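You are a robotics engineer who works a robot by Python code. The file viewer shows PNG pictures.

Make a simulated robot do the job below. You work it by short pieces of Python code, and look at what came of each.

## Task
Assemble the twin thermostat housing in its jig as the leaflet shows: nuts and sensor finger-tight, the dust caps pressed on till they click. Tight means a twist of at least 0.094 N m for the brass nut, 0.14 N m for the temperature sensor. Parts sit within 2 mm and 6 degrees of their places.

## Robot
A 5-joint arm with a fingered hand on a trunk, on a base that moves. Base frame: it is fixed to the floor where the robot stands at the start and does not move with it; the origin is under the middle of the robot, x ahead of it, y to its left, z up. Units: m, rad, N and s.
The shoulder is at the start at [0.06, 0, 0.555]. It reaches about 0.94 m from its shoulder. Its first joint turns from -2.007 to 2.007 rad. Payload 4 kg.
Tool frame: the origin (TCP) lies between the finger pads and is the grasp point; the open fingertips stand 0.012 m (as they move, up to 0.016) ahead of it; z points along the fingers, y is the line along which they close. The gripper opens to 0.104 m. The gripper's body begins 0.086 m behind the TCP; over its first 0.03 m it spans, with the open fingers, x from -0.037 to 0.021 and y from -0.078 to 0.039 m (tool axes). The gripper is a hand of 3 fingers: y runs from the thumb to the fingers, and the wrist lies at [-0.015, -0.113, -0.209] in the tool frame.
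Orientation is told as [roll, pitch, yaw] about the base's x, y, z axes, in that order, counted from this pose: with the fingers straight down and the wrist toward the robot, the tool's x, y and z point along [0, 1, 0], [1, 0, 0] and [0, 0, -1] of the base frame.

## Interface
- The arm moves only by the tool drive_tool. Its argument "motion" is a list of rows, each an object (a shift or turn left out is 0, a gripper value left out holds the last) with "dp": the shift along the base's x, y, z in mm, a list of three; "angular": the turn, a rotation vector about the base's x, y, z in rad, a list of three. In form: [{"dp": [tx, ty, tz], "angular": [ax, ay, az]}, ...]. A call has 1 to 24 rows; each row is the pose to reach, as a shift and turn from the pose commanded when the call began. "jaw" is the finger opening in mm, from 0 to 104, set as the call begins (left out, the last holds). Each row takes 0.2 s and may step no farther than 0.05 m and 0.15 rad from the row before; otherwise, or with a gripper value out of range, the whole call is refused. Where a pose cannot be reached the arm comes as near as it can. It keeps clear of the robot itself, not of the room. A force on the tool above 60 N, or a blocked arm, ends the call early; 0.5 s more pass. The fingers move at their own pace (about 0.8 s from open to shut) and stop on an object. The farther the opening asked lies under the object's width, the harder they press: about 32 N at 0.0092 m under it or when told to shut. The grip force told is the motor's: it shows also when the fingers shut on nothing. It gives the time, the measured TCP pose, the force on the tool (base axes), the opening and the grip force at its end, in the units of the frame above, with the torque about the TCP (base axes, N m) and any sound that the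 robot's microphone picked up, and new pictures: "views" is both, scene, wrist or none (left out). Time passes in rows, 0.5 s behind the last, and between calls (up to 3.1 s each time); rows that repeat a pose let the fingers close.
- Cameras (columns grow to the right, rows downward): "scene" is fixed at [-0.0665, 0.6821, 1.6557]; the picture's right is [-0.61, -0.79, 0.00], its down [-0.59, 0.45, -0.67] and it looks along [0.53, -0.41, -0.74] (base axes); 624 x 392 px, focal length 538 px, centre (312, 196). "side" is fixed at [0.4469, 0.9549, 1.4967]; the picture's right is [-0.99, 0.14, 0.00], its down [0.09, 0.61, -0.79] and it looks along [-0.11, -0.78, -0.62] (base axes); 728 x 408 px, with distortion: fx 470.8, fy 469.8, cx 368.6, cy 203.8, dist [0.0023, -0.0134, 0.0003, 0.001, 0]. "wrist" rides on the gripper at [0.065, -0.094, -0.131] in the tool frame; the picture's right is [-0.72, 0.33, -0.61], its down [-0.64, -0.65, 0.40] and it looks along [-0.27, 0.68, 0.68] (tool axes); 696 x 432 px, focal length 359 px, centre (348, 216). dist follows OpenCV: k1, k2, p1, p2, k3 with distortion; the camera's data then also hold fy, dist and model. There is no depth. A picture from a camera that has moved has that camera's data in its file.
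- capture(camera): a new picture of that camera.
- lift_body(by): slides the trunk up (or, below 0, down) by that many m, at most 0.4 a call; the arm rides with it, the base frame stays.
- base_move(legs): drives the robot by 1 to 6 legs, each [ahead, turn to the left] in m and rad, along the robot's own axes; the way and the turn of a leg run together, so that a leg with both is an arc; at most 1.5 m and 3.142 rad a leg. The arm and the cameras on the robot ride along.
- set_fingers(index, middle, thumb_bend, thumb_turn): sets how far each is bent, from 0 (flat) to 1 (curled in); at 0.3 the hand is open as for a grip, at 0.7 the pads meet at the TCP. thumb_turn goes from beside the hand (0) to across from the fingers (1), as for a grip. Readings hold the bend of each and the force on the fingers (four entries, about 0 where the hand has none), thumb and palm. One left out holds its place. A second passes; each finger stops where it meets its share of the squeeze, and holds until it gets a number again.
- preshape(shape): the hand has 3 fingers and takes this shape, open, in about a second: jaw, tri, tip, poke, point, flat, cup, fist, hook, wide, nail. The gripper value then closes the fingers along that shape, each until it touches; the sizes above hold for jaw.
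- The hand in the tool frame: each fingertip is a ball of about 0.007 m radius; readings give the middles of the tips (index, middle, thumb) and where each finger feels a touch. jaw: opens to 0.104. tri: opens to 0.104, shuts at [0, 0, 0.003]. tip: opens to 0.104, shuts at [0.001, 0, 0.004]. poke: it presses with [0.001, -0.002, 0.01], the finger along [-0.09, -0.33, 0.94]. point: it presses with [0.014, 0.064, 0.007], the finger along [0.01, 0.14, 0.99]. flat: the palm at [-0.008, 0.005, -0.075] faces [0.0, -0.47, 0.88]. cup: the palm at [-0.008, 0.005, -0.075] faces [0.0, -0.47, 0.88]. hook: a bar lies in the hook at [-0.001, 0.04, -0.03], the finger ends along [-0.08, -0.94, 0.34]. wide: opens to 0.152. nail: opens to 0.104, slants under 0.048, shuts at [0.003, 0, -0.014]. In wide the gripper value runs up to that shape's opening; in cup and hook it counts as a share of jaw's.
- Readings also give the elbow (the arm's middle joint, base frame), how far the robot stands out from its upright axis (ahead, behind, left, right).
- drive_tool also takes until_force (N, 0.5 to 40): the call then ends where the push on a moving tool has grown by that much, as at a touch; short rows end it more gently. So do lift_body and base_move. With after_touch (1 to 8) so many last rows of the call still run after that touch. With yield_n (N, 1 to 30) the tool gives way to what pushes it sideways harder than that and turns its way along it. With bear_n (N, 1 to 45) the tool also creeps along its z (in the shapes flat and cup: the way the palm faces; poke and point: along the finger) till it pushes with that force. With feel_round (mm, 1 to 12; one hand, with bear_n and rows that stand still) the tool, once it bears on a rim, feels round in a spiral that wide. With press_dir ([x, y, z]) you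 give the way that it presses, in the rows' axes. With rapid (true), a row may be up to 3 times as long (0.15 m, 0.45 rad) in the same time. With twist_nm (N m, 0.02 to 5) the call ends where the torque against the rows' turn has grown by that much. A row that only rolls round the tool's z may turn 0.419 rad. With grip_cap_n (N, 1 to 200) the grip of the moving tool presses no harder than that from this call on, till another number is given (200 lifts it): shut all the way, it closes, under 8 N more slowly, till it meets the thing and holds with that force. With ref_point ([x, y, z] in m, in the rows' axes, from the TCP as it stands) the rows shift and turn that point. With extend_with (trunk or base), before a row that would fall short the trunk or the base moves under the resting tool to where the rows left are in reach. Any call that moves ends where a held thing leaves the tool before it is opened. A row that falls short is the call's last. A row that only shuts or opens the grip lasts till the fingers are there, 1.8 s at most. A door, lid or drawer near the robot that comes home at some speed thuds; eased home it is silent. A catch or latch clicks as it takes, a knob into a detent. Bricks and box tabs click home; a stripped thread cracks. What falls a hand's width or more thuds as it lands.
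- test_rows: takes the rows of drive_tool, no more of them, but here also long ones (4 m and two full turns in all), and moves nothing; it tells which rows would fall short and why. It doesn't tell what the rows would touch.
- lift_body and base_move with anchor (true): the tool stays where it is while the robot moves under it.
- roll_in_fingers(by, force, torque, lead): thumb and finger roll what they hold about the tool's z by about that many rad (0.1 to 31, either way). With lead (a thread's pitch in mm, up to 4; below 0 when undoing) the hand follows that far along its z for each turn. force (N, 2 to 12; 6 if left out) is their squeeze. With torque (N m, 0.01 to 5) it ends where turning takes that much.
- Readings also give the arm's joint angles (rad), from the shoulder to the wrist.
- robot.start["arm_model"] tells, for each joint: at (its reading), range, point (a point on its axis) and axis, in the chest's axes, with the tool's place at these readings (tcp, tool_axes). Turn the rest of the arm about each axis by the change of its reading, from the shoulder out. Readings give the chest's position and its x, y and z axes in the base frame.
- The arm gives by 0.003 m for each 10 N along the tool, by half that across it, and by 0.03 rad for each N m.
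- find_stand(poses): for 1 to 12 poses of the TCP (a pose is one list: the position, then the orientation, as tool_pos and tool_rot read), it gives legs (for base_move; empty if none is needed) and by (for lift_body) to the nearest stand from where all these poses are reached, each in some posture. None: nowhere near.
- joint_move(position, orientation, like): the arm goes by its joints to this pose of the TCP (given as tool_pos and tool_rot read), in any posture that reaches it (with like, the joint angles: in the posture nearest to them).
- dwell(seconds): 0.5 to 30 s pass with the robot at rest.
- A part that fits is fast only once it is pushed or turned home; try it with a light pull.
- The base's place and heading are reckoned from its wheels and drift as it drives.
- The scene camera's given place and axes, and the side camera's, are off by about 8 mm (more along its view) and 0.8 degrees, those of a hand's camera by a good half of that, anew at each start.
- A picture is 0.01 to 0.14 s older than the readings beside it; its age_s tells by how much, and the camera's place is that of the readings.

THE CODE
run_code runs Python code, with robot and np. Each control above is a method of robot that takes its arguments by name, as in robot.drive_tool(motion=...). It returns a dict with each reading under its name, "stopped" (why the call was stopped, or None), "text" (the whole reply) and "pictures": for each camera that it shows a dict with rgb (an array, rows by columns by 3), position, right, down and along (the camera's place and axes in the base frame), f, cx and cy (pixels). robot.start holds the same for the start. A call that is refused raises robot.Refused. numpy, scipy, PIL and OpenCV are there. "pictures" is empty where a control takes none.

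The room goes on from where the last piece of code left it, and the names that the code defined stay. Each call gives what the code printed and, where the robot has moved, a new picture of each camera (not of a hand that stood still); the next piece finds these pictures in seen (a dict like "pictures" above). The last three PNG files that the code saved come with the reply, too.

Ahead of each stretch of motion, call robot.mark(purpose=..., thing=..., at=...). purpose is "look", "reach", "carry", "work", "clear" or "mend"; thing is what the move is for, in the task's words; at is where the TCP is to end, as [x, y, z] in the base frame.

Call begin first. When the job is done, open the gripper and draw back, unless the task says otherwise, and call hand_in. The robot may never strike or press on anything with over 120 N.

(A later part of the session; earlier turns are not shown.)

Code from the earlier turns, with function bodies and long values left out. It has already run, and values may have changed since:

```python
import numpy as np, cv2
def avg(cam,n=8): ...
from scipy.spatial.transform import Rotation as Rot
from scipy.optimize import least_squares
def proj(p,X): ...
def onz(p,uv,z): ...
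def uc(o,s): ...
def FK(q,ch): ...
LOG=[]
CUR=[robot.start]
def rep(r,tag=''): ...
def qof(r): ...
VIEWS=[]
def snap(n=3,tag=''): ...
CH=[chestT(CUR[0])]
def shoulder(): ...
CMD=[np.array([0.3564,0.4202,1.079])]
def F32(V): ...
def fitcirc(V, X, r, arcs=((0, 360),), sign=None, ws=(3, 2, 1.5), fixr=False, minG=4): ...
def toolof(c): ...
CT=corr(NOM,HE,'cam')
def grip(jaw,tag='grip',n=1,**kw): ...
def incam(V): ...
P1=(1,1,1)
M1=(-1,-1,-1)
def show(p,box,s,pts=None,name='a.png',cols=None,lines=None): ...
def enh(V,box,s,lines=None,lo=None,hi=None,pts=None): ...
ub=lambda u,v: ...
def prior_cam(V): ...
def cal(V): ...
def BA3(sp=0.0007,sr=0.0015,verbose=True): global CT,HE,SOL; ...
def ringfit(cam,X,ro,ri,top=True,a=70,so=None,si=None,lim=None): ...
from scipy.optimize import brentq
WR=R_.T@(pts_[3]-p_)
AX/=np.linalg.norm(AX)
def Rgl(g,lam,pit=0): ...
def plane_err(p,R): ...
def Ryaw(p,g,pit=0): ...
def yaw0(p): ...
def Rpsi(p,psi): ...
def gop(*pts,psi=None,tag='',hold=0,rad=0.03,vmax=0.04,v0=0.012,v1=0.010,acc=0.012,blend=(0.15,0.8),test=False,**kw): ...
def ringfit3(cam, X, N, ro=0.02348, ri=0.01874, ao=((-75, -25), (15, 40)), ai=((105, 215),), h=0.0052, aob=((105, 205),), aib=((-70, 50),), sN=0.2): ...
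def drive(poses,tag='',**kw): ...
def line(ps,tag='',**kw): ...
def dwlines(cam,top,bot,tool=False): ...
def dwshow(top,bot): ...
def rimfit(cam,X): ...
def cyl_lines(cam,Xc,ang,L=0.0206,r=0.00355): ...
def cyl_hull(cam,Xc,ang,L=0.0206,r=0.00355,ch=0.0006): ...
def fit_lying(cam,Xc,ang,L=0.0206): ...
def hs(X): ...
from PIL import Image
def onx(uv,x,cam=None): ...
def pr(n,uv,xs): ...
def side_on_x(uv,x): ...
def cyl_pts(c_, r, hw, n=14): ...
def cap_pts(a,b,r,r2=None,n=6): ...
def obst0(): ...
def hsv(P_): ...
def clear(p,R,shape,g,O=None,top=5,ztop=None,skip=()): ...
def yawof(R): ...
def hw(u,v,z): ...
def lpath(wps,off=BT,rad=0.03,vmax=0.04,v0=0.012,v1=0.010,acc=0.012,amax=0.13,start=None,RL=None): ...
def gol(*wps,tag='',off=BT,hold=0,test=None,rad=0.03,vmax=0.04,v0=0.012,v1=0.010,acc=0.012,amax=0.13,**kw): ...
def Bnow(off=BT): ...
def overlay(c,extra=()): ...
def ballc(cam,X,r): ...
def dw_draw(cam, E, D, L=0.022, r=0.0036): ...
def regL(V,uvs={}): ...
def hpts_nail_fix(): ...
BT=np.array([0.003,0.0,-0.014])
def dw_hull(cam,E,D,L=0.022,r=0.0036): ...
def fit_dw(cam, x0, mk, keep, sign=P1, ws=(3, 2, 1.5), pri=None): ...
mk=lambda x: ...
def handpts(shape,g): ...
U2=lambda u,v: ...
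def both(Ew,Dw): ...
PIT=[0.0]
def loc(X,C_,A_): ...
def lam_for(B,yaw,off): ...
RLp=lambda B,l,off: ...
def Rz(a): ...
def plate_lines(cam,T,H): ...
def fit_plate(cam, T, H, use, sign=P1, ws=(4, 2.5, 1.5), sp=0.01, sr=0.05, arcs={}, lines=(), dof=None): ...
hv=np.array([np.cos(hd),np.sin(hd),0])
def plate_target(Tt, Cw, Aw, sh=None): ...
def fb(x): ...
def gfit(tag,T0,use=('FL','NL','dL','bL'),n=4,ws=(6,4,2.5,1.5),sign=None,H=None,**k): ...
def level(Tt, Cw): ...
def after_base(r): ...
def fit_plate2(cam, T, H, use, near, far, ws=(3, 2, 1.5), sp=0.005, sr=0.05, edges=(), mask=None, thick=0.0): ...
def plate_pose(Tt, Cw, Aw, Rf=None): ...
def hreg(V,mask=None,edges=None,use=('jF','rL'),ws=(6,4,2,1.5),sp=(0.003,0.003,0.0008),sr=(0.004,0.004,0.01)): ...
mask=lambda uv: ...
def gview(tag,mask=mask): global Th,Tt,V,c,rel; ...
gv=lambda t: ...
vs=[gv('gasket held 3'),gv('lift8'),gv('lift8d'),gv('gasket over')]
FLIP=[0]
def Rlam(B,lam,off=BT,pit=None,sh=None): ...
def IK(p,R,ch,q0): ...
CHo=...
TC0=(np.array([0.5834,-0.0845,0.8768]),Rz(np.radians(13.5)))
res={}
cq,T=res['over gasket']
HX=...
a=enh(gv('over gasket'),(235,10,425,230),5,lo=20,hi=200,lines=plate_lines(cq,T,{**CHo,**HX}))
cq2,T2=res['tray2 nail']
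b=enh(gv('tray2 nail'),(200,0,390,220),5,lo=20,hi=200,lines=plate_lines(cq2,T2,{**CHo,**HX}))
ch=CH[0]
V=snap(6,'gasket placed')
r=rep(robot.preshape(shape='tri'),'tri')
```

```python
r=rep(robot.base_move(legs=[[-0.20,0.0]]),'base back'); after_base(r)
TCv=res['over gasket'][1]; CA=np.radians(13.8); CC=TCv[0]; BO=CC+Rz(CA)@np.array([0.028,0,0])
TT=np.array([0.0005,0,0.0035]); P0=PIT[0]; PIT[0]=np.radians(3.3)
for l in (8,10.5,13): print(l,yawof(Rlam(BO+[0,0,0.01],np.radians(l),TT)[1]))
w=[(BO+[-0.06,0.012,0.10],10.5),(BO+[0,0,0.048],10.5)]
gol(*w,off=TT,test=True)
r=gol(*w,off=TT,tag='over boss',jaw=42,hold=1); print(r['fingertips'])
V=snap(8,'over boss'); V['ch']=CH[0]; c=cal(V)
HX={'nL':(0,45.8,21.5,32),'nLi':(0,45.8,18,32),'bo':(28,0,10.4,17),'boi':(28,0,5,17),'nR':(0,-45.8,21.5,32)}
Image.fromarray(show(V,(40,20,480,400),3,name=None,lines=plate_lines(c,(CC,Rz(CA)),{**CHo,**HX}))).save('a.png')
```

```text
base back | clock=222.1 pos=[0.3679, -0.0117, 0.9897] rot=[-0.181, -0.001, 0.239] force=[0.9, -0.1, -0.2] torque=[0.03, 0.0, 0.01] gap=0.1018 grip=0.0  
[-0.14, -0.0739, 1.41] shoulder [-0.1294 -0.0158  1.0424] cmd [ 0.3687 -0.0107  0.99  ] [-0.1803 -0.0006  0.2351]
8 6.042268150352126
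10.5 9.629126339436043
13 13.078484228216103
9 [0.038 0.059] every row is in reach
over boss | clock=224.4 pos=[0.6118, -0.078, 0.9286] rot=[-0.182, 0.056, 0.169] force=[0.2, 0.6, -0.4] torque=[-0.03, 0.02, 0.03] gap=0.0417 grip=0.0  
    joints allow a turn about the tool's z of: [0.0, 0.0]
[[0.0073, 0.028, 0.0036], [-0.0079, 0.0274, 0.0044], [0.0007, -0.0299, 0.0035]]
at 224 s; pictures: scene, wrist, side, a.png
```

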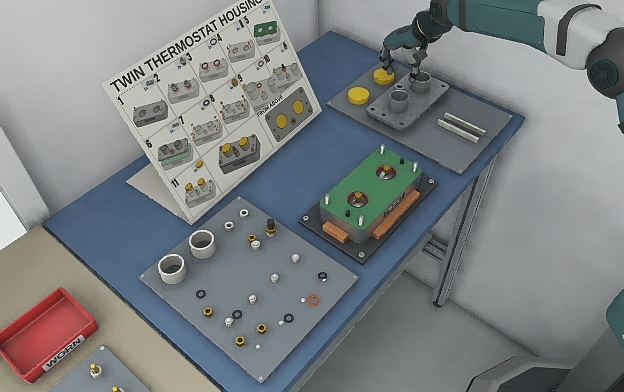

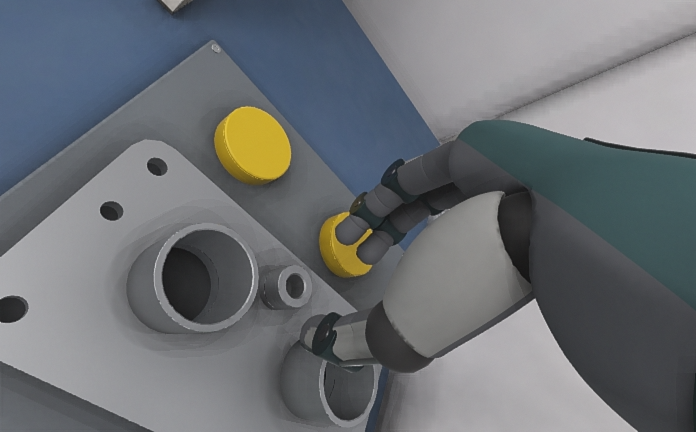

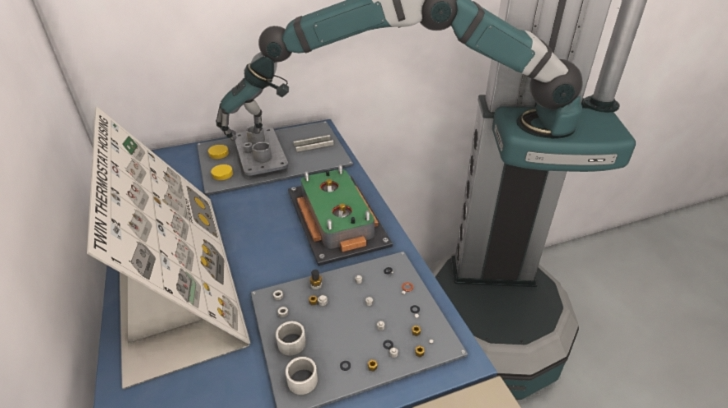

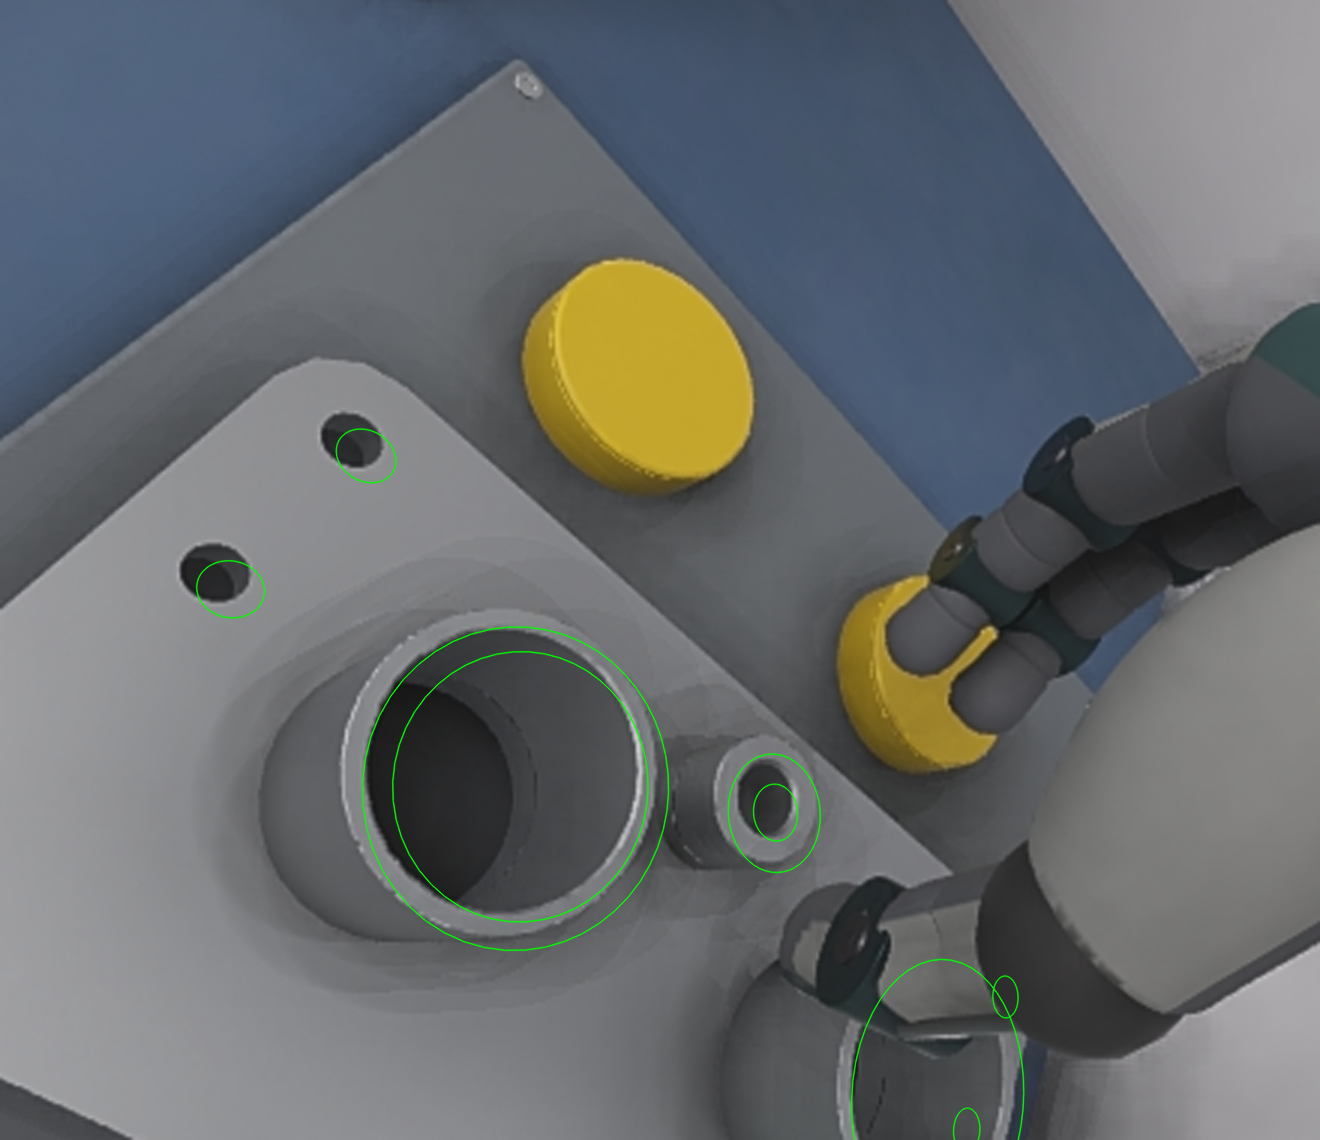

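```python
U=uc((40,20),3); X_=onz(c,U(352,440),CC[2]); d=X_-(CC+Rz(CA)@np.array([0.0388,0.0876,0])); print(d)
Tc_,Ee,mad,x=fit_plate2(c,(CC+d,Rz(CA)),CHo,('FL','dL','NL'),P1,P1,ws=(4,3,2,1.5),sp=(0.005,0.005,0.002),sr=(0.004,0.004,0.03),mask=lambda uv:uv[:,0]>3); print(Tc_[0],Rot.from_matrix(Tc_[1]).as_rotvec(degrees=True),mad,x)
for nm,(u,v,r_,z,sg,arcs) in dict(nLi=(0,45.8,18,32,P1,((0,360),)),nLo=(0,45.8,21.5,32,M1,((100,260),)),boi=(28,0,6,17,P1,((0,360),)),boo=(28,0,10.8,17,M1,((100,260),))).items():
    X=Tc_[0]+Tc_[1]@np.array([u,v,z])*1e-3; f_=fitcirc(c,X,r_*1e-3,arcs=arcs,sign=sg); print(nm,(Tc_[1].T@(f_['X']-Tc_[0])*1e3).round(2),round(f_['r']*1e3,2),round(f_['mad'],2))
for k,uv in (('capL',(652,370)),):
    f_=fitcirc(c,onz(c,U(*uv),0.871),0.024,arcs=((-80,80),),sign=(-1,-1,1)); print(k,f_['X'],f_['r'])
HX={'nL':(0,45.8,21.5,32),'nLi':(0,45.8,18.3,32),'bo':(28,0,10.8,17),'boi':(28,0,6.2,17),'nR':(0,-45.8,21.5,32),'bob':(28,0,10.8,0),'nLb':(0,45.8,21.5,0)}
Image.fromarray(show(V,(0,120,400,432),3.5,name=None,lines=plate_lines(c,Tc_,{**CHo,**HX}))).save('a.png')
pa,Ra=toolof(c); print((pa-CMD[0])*1e3,'tips',((pa+np.array(CUR[0]['fingertips'])@Ra.T-Tc_[0])@Tc_[1]*1e3).round(1).tolist())
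```

```text
[-0.0003  0.003   0.    ]
[ 0.5832 -0.0816  0.8768] [-0.0169  0.0628 14.1022] 0.059103937335996386 [ 0.7095  0.0008 -0.3164 -0.0424  0.105   0.5274  0.0537]
nLi [-0.45 46.15 32.  ] 18.77 0.06
nLo [-0.44 46.11 32.  ] 21.64 0.05
boi [27.77  0.08 17.  ] 6.21 0.09
boo [27.65  0.35 17.  ] 10.84 0.1
capL [ 0.6682 -0.0024  0.871 ] 0.02415603591476254
[ 1.5963 -0.2408  0.3678] tips [[56.6, 0.9, 45.8], [54.9, -14.1, 47.8], [-1.5, -1.1, 50.3]]
at 224 s; pictures: a.png
```

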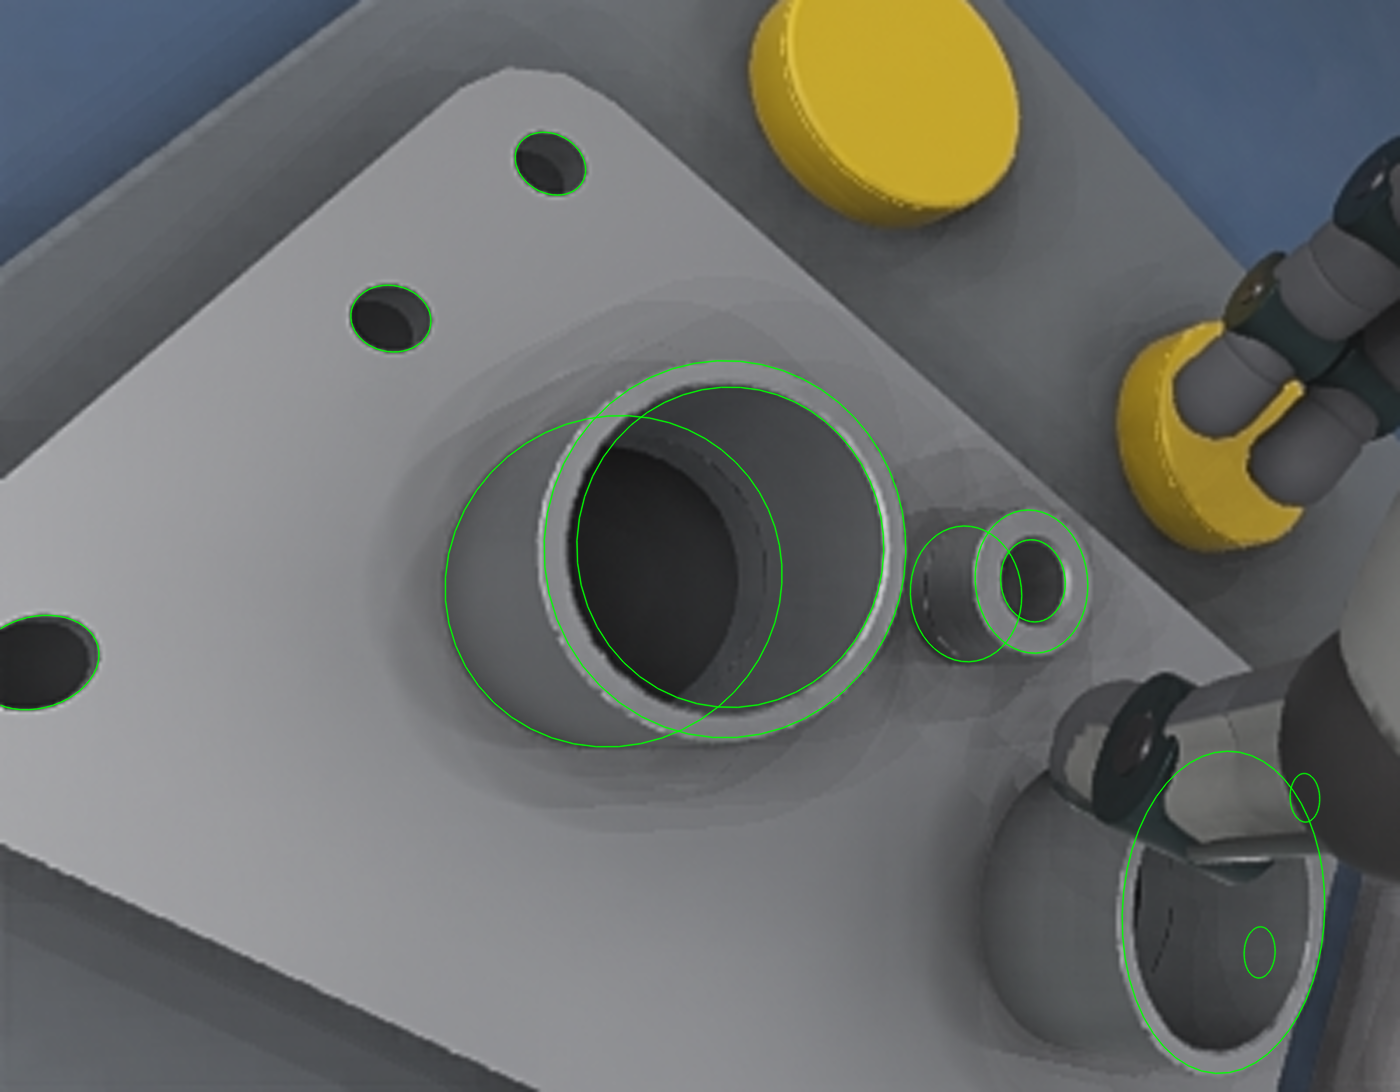

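```python
CC=Tc_[0]; CA=np.radians(14.1); B0=Bnow(TT); d=Rz(CA)@np.array([0.0007,0.0039,0]); PIT[0]=np.radians(4.0)
r=gol((B0+d+[0,0,-0.012],10.5),(B0+d+[0,0,-0.0345],10.5),off=TT,tag='down',jaw=30,rad=0.005,vmax=0.012,v0=0.006,v1=0.003,acc=0.004); print(r['fingertips'])
V=snap(6,'boss open'); V['ch']=CH[0]
def cfit(V,T0,use=('FL','dL','NL'),H=None,**k):
    T,Ee,mad,x=fit_plate2(incam(V),T0,H or CHo,use,P1,P1,ws=(5,3,2,1.5),mask=lambda uv:(uv[:,0]>3)&(uv[:,1]<428),**k); pa,Ra=toolof(cal(V))
    print(V['tag'],'mad',round(mad,2),'in hand',(T[0]*1e3).round(2),'dx',x.round(2)); print('  tips',((np.array(CUR[0]['fingertips'])-T[0])@T[1]*1e3).round(1).tolist(),'world',(pa+Ra@T[0]).round(4),Rot.from_matrix(Ra@T[1]).as_rotvec(degrees=True).round(2)); return T
CH2={**CHo,'nLi':(0,45.8,18.7,31.3)}
pa,Ra=toolof(cal(V)); Tk=cfit(V,(Ra.T@(CC-pa),Ra.T@Rz(CA)),use=('FL','dL','NL','nLi'),H=CH2)
Image.fromarray(show(V,(0,60,460,432),3,name=None,lines=plate_lines(CT,Tk,{**CH2,**HX}))).save('a.png')
```

```text
down | clock=225.8 pos=[0.6107, -0.0725, 0.8944] rot=[-0.184, 0.069, 0.179] force=[0.2, 0.1, -1.0] torque=[-0.04, 0.02, 0.02] gap=0.0291 grip=0.1  
    joints allow a turn about the tool's z of: [0.0, 0.0]
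[[0.0082, 0.0216, 0.0038], [-0.0081, 0.0217, 0.0047], [0.0001, -0.0245, 0.0026]]
boss open mad 0.13 in hand [ -0.32 -27.06  19.4 ] dx [-0.13  0.23 -0.77 -0.45 -0.51  0.17  0.09]
  tips [[50.2, 7.8, 10.3], [49.3, -8.4, 12.3], [4.0, 3.1, 16.2]] world [ 0.5835 -0.0816  0.8775] [-0.28 -0.29 14.07]
at 226 s; pictures: scene, wrist, side, a.png
```

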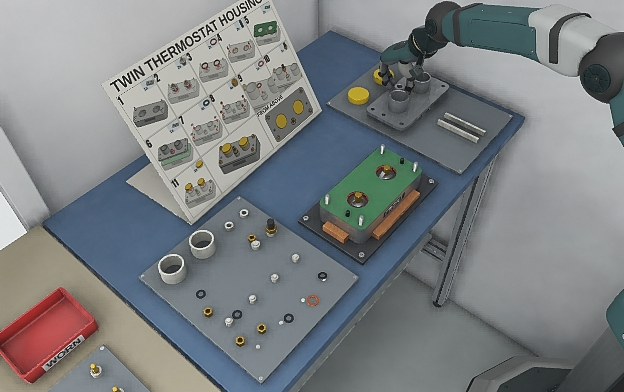

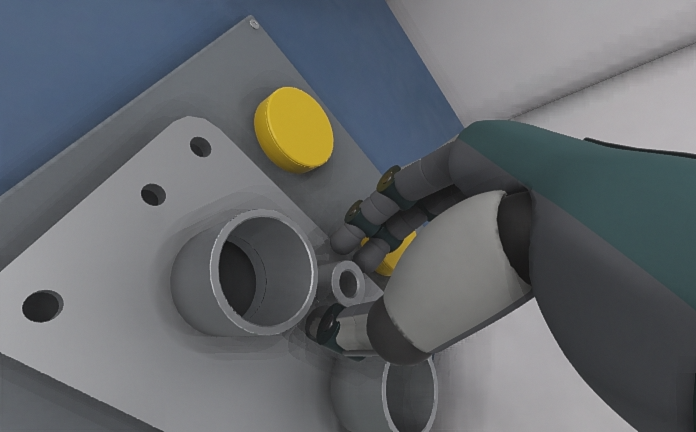

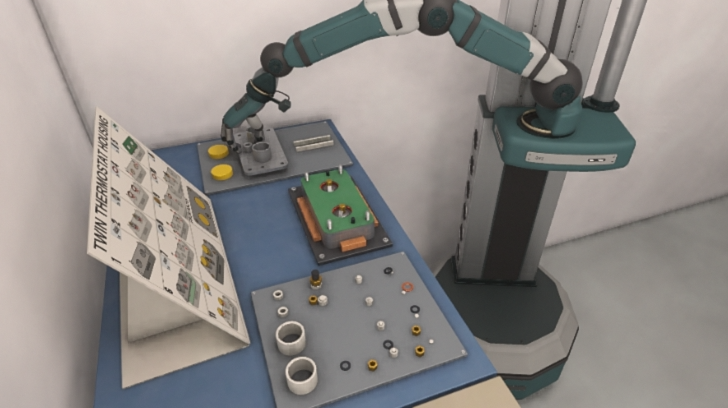

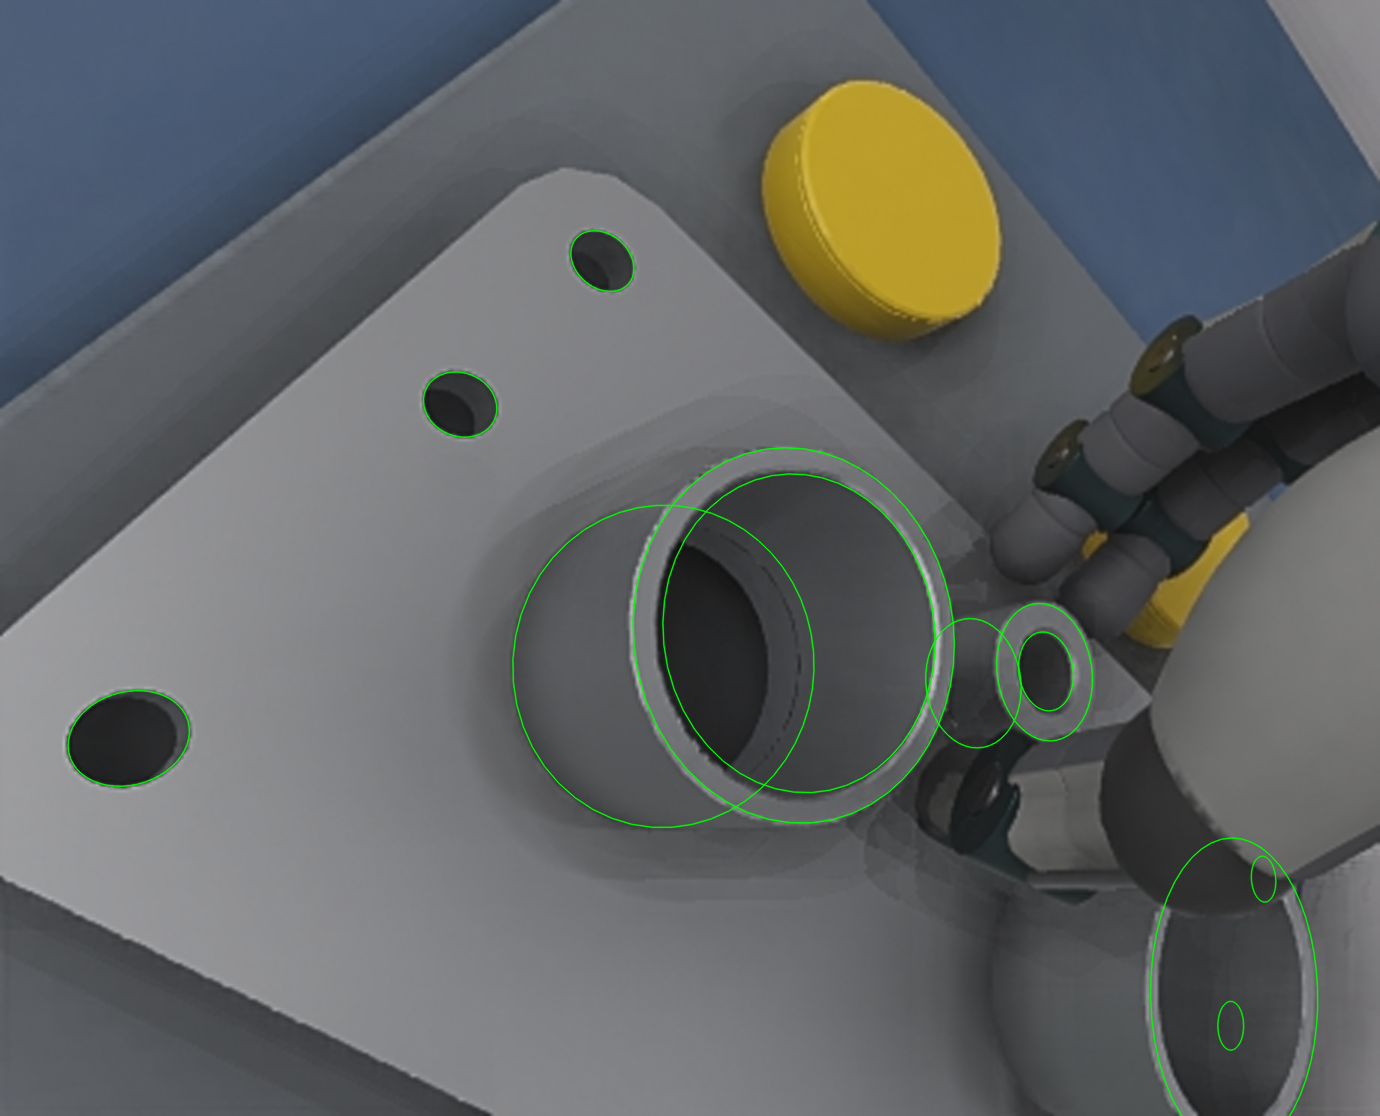

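```python
import inspect
print(CUR[0]['text'])
print(CHo,CH2,P1,M1,Tk,TT,BO,CC,CA)
V=snap(3,'cv9'); V['ch']=CH[0]
from PIL import Image
Image.fromarray(V['rgb']).resize((1392,864),Image.LANCZOS).save('a.png')
```

```text
clock: 225.8
tool_pos: [0.6107, -0.0725, 0.8944]
tool_rot: [-0.184, 0.069, 0.179]
contact_force: [0.2, 0.1, -1.0]
ft_torque: [-0.04, 0.02, 0.02]
finger_gap: 0.0291
grasp_force: 0.1
shape: tri
bend: [0.59, 0.58, 0.58, 1.0]
finger forces: [0.0, 0.1, 0.0, 0.0, 0.0, 0.0]
fingertips: [[0.0082, 0.0216, 0.0038], [-0.0081, 0.0217, 0.0047], [0.0001, -0.0245, 0.0026]]
joint angles: [1.484, 0.948, 0.0, 1.011, 0.0, 0.581, -0.326]
elbow: [0.1681, -0.0391, 1.2079]
joints allow a turn about the tool's z of: [0.0, 0.0]
trunk travel left (down, up): [-0.555, 0.435]
robot x, y, heading: [-0.1399, -0.0737, 1.41]
stands out: [0.286, 0.286, 0.326, 0.8]
chest position: [-0.1384, -0.0744, 1.0419]
chest axes: [[0.1669, 0.986, 0.0], [-0.986, 0.1669, -0.0001], [-0.0001, 0.0, 1.0]]
{'FL': (38.8, 87.6, 4.5), 'NL': (-38.8, 87.6, 4.5), 'dL': (8.9, 87.6, 4.2), 'FR': (38.8, -87.6, 4.5), 'NR': (-38.8, -87.6, 4.5), 'dR': (8.9, -87.6, 4.2)} {'FL': (38.8, 87.6, 4.5), 'NL': (-38.8, 87.6, 4.5), 'dL': (8.9, 87.6, 4.2), 'FR': (38.8, -87.6, 4.5), 'NR': (-38.8, -87.6, 4.5), 'dR': (8.9, -87.6, 4.2), 'nLi': (0, 45.8, 18.7, 31.3)} (1, 1, 1) (-1, -1, -1) (array([-0.0003, -0.0271,  0.0194]), array([[ 0.0527,  0.983 , -0.1759],
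       [ 0.9951, -0.0664, -0.0728],
       [-0.0832, -0.1712, -0.9817]])) [0.0005 0.     0.0035] [ 0.61   -0.078   0.8771] [ 0.5832 -0.0816  0.8768] 0.24609142453120045
at 226 s; pictures: a.png
```

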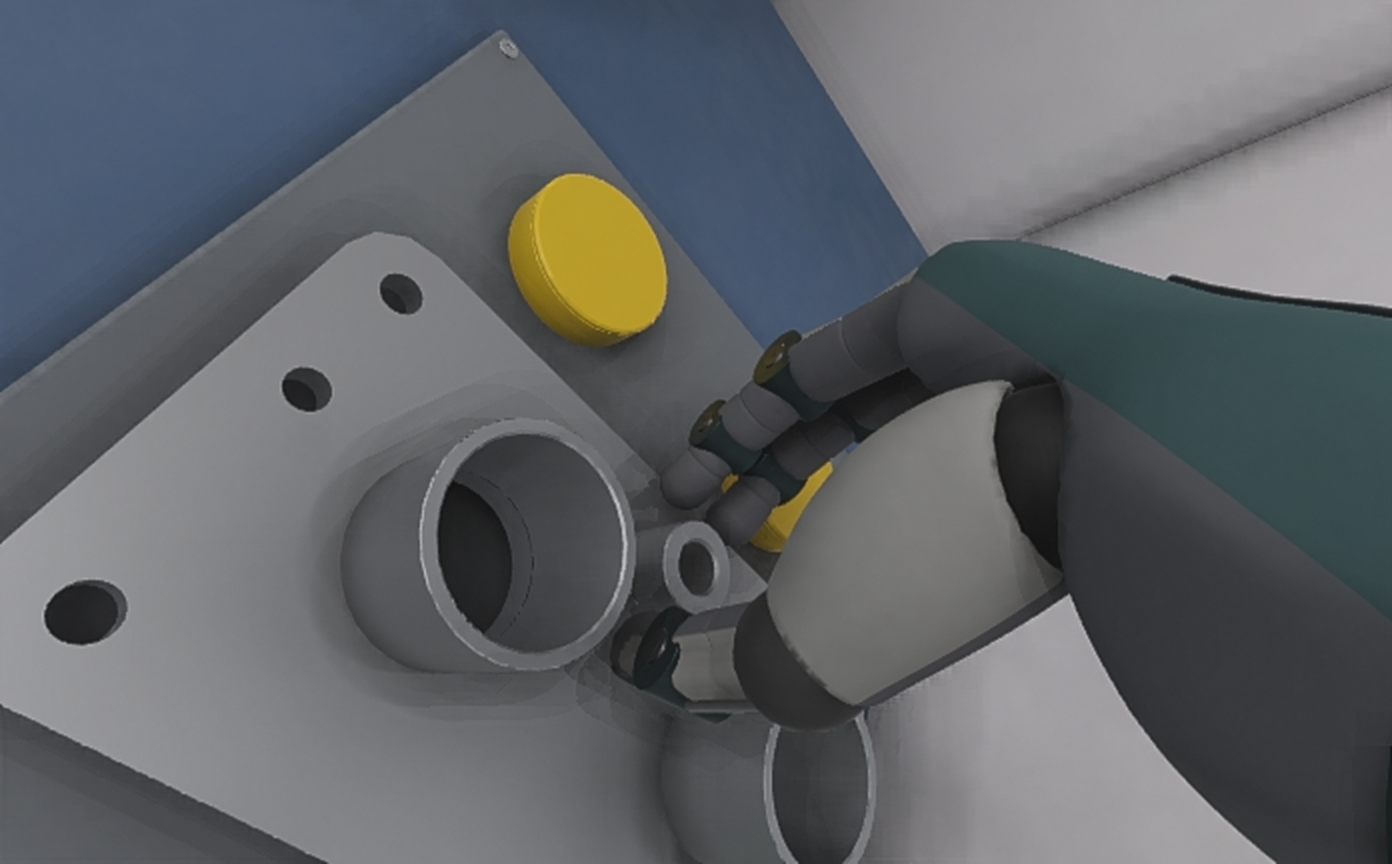

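```python
Tk=cfit(V,Tk)
d=Rz(np.radians(14.07))@np.array([0.0005,-0.0014,-0.0023])
B=Bnow(TT)+d
robot.mark(purpose='reach',thing='cover',at=[float(x) for x in B])
r=gol((B,10.5),off=TT,tag='down',hold=1)
r=grip(0,'shut',n=2,grip_cap_n=32)
V=snap(3,'cv10'); V['ch']=CH[0]
Tk1=cfit(V,Tk)
Image.fromarray(V['rgb']).resize((1392,864),Image.LANCZOS).save('a.png')
```

```text
cv9 mad 0.07 in hand [ -0.49 -27.2   18.29] dx [-0.18 -0.14 -1.11  0.87 -0.89 -0.12  0.06]
  tips [[50.1, 7.7, 9.7], [49.3, -8.5, 11.5], [3.9, 3.0, 15.2]] world [ 0.5834 -0.0815  0.8787] [-0.82  0.19 14.09]
down | clock=226.7 pos=[0.6126, -0.0745, 0.8941] rot=[-0.184, 0.067, 0.176] force=[-0.5, 0.1, 1.5] torque=[0.04, -0.03, 0.0] gap=0.0301 grip=0.1  
    touch: [[0.013, 0.0219, 0.0119], -, -]
    joints allow a turn about the tool's z of: [0.0, 0.0]
shut | clock=227.8 pos=[0.6128, -0.0742, 0.8937] rot=[-0.184, 0.067, 0.176] force=[0.1, 1.2, 2.8] torque=[0.06, -0.05, 0.02] gap=0.0152 grip=32.3  
    mean force: [0.76, -0.17, 2.39]
    touch: [[0.0105, 0.009, 0.0091], [-0.0067, 0.0063, 0.0038], [-0.0012, -0.0144, 0.0029]]
    joints allow a turn about the tool's z of: [0.0, 0.0]
   tips [[0.0093, 0.0105, 0.0039], [-0.009, 0.0119, 0.0045], [-0.0001, -0.0201, 0.0031]] ff [5.7, 2.1, 0.0, 0.0, 5.1, 0.0]
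cv10 mad 0.06 in hand [  0.73 -29.25  17.67] dx [ 1.23 -2.06 -0.62  0.3   1.3  -0.42  0.07]
  tips [[41.1, 8.1, 9.6], [41.4, -10.1, 12.2], [10.1, 1.1, 13.9]] world [ 0.5826 -0.0816  0.878 ] [-0.09  0.31 14.15]
at 228 s; pictures: scene, wrist, side, a.png
```

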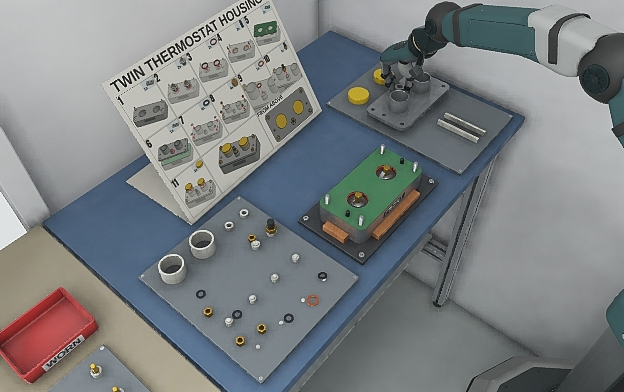

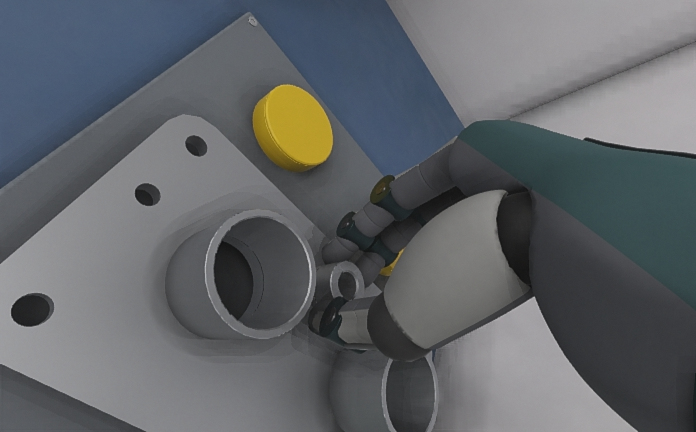

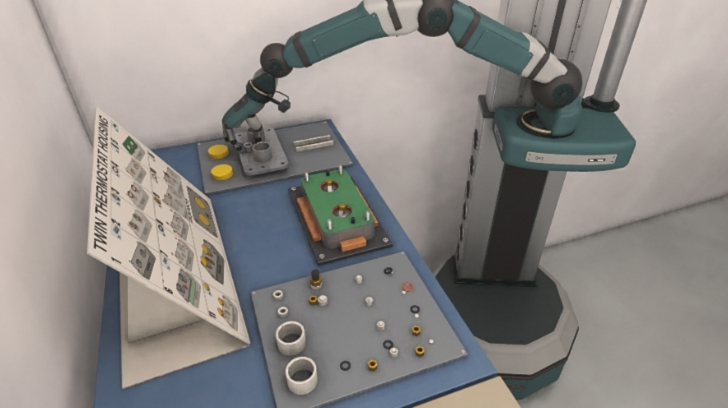

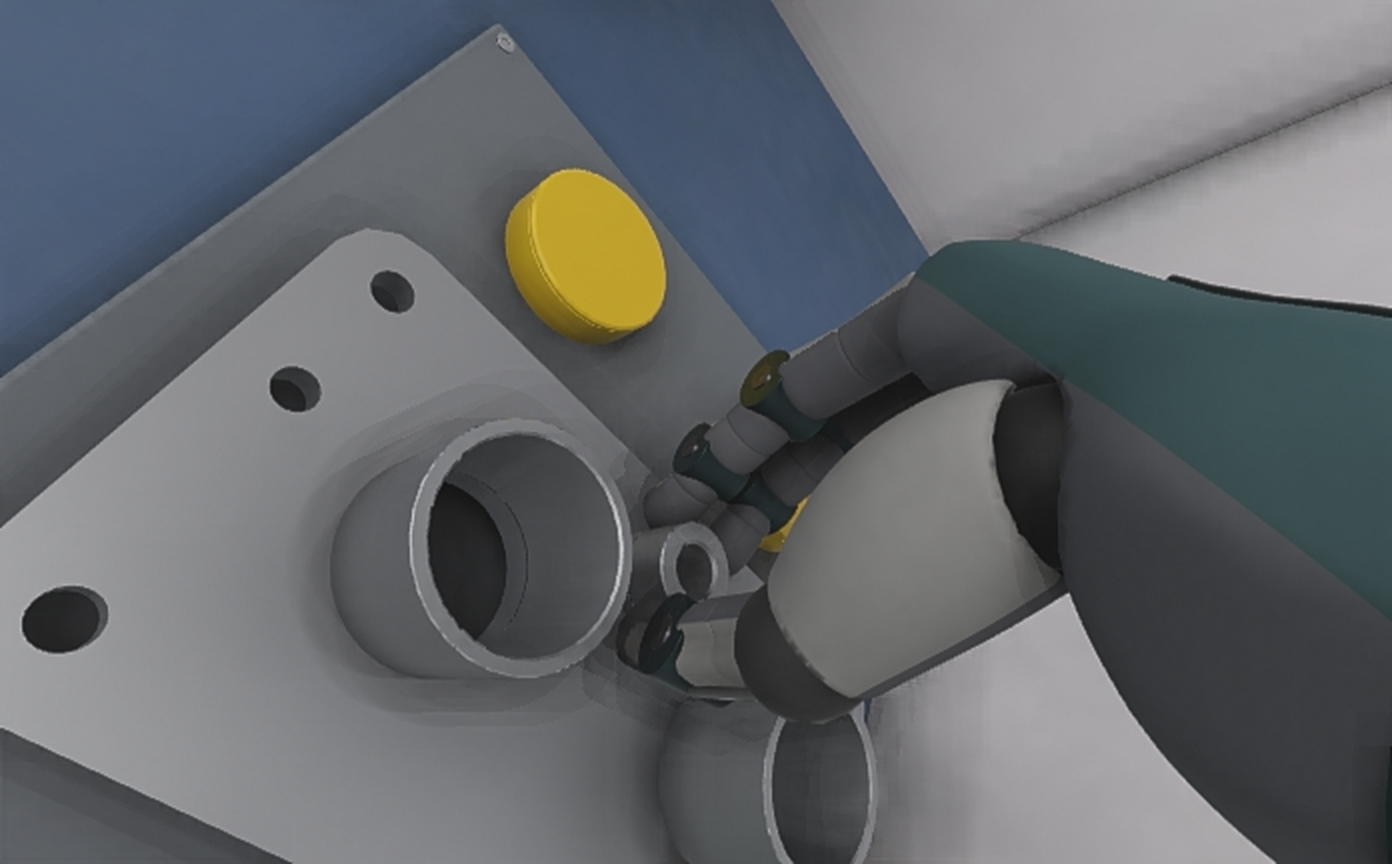

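```python
for t,r in LOG:
    if r.get('grasp_force',0) and r['grasp_force']>12: print(t,r['clock'],r['shape'],r['finger_gap'],r['grasp_force'],r['finger forces'],r['bend'])
q=robot.capture(camera='wrist'); print(q.keys()); print(q['text'])
```

```text
lift 23.1 jaw 0.0052 14.4 [0.1, 6.6, 0.1, 0.0, 10.2, 0.0] [0.72, 0.67, 0.68, 1.0]
over boreR 25.9 jaw 0.0045 14.1 [0.1, 6.8, 0.0, 0.0, 10.7, 0.0] [0.72, 0.68, 0.68, 1.0]
in bore 28.5 jaw 0.0045 14.2 [0.0, 6.9, 0.0, 0.1, 10.9, 0.0] [0.72, 0.69, 0.68, 1.0]
seat 29.6 jaw 0.0045 13.8 [0.1, 6.7, 0.0, 0.1, 10.7, 0.0] [0.72, 0.69, 0.68, 1.0]
seat 31.6 jaw 0.0044 13.8 [0.0, 7.5, 0.0, 0.0, 11.2, 0.0] [0.72, 0.7, 0.68, 1.0]
shut 227.8 tri 0.0152 32.3 [5.7, 2.1, 0.0, 0.0, 5.1, 0.0] [0.66, 0.66, 0.61, 1.0]
dict_keys(['stopped', 'text', 'taken', 'pictures'])
taken
at 228 s; pictures: none, as the robot has not moved
```

```python
r=rep(robot.dwell(seconds=0.5),'dwell'); print(r['fingertips'],r['finger forces'],r['bend'])
```

```text
dwell | clock=228.3 pos=[0.6101, -0.075, 0.892] rot=[-0.184, 0.067, 0.176] force=[0.1, -0.5, 1.4] torque=[0.11, -0.08, -0.03] gap=0.0134 grip=23.9  
    mean force: [-0.29, 0.69, 1.37]
    touch: [[0.0094, 0.0085, 0.005], [-0.0101, 0.0042, 0.0014], [-0.0001, -0.0107, 0.0019]]
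[[0.0102, 0.0111, 0.0032], [-0.0137, 0.0072, 0.001], [0.0011, -0.0159, 0.0022]] [19.8, 8.6, 0.0, 0.0, 23.4, 0.0] [0.67, 0.71, 0.62, 1.0]
at 228 s; pictures: scene, wrist, side
```

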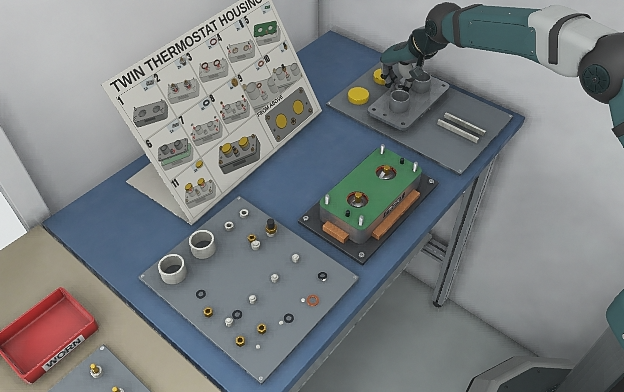

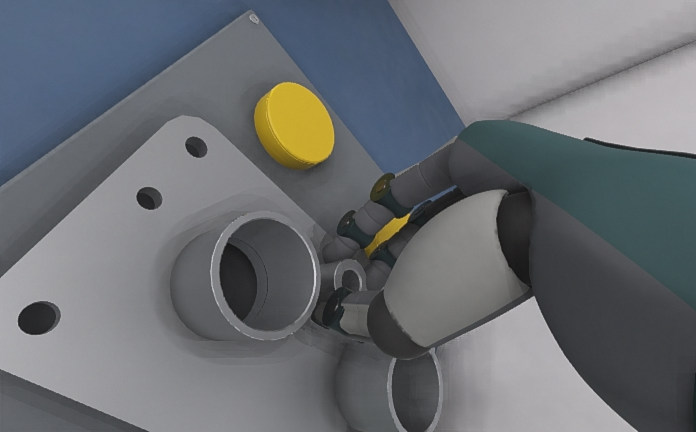

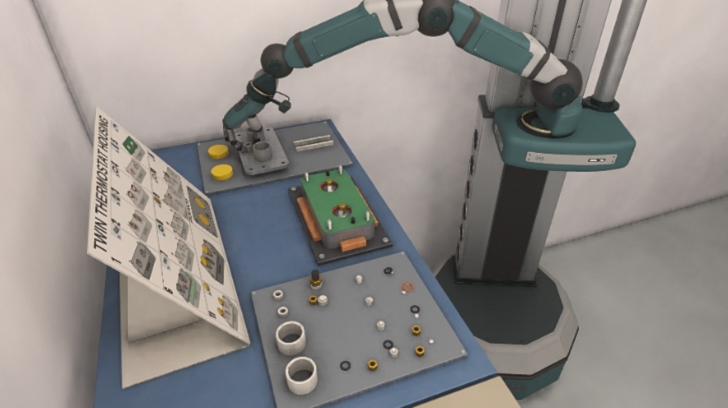

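```python
r=rep(robot.dwell(seconds=0.5),'dwell'); print(r['fingertips'],r['finger forces'],r['bend'])
V=snap(3,'cv11'); V['ch']=CH[0]
Tk1=cfit(V,Tk)
Image.fromarray(V['rgb']).resize((1392,864),Image.LANCZOS).save('a.png')
```

```text
dwell | clock=228.8 pos=[0.6109, -0.0743, 0.8924] rot=[-0.184, 0.067, 0.175] force=[0.0, -1.3, 2.1] torque=[0.0, -0.14, -0.03] gap=0.0129 grip=32.3  
    mean force: [0.0, -1.4, 1.52]
    touch: [[0.0088, 0.0101, 0.0038], [-0.0064, 0.0055, 0.0038], [-0.0001, -0.0109, 0.0021]]
[[0.0108, 0.0119, 0.0028], [-0.0109, 0.0083, 0.0012], [0.0011, -0.0159, 0.0022]] [16.5, 16.9, 0.1, 0.0, 21.5, 0.0] [0.66, 0.7, 0.62, 1.0]
Traceback (most recent call last):
  File "code159", line 3, in <module>
    Tk1=cfit(V,Tk)
  File "code153", line 5, in cfit
    T,Ee,mad,x=fit_plate2(incam(V),T0,H or CHo,use,P1,P1,ws=(5,3,2,1.5),mask=lambda uv:(uv[:,0]>3)&(uv[:,1]<428),**k); pa,Ra=toolof(cal(V))
               ~~~~~~~~~~^^^^^^^^^^^^^^^^^^^^^^^^^^^^^^^^^^^^^^^^^^^^^^^^^^^^^^^^^^^^^^^^^^^^^^^^^^^^^^^^^^^^^^^^^^^^
  File "code142", line 31, in fit_plate2
    return mk(x),np.vstack([e[2] for e in Es]+[l[3] for l in Ls]),np.median(abs(so.fun[7:]))*0.5,x
                 ~~~~~~~~~^^^^^^^^^^^^^^^^^^^^^^^^^^^^^^^^^^^^^^^
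ValueError: need at least one array to concatenate
at 229 s; pictures: scene, wrist, side
```

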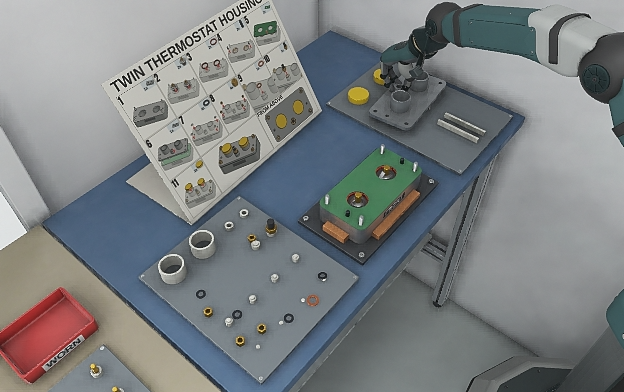

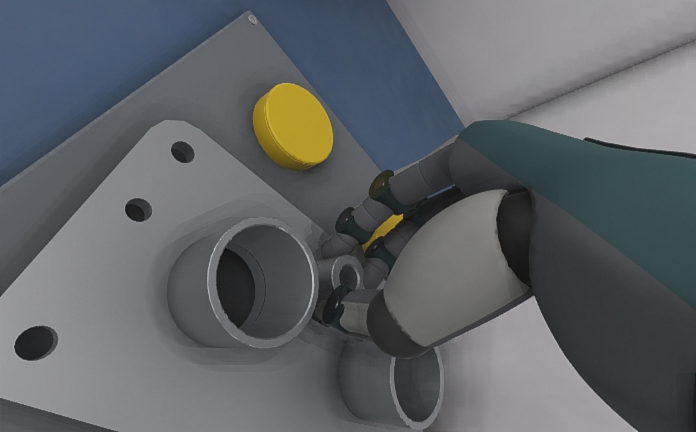

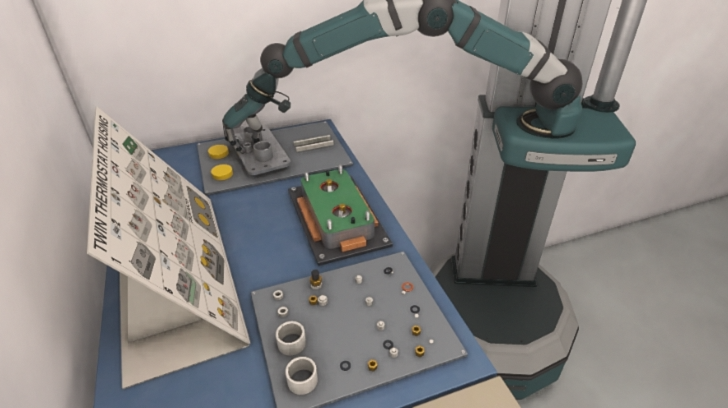

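```python
def pnp_plate(V,uvs,keys,T0,H=CHo):
    cam=incam(V); mk=lambda x:(T0[0]+x[:3]*1e-3,Rot.from_rotvec(x[3:6]*1e-2).as_matrix()@T0[1])
    def f(x):
        t,R=mk(x); Pq=np.array([t+R@np.array([H[k][0],H[k][1],H[k][3] if len(H[k])>3 else 0])*1e-3 for k in keys])
        return np.r_[(proj(cam,Pq)-uvs).ravel(),x[:3]*0.05,x[3:]*0.05]
    so=least_squares(f,np.zeros(6)); print('pnp',so.fun[:2*len(keys)].round(1),so.x.round(1)); return mk(so.x)
T0=pnp_plate(V,np.array([[182.5,152.5],[138.5,210],[36,343.5],[261.5,277.5]]),['FL','dL','NL','nLi'],Tk,CH2)
Tk1=cfit(V,T0)
Tk2=cfit(V,T0,use=('FL','dL','NL','nLi'),H=CH2)
def cdraw(V,T,name='a.png',s=2,box=(0,0,696,432)):
    cam=incam(V); L=[]
    a=np.linspace(0,2*np.pi,60)
    for h in list(CH2.values())+[(28,0,10.8,17),(28,0,6.2,17),(0,-45.8,18.7,31.3),(0,45.8,21.7,31.3)]:
        z=h[3] if len(h)>3 else 0; L.append(proj(cam,T[0]+(np.c_[h[0]+h[2]*np.cos(a),h[1]+h[2]*np.sin(a),0*a+z]*1e-3)@T[1].T))
    show(V,box,s,name=name,lines=[l for l in L if np.abs(l).max()<3000])
cdraw(V,Tk2)
```

```text
pnp [ 0.6 -0.5 -1.   1.3  0.1 -0.6  0.4 -0.1] [ -1.6   0.  -10.1  -9.9 -11.9  -9. ]
cv11 mad 0.07 in hand [ -1.4  -26.35  14.86] dx [ 0.65  0.83  6.62  8.31  9.15 -2.02  0.07]
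  tips [[40.7, 6.8, 7.4], [33.7, -13.5, 12.6], [11.9, 2.3, 11.4]] world [ 0.585  -0.0828  0.8799] [-1.71 -0.08 20.45]
cv11 mad 0.24 in hand [ -1.77 -26.39  13.08] dx [ 0.29  0.79  4.84  2.98  6.03 -1.1   0.12]
  tips [[40.9, 6.7, 4.0], [34.1, -13.8, 8.6], [12.2, 2.1, 9.1]] world [ 0.5851 -0.0828  0.8817] [-3.51 -3.21 20.48]
at 229 s; pictures: a.png
```

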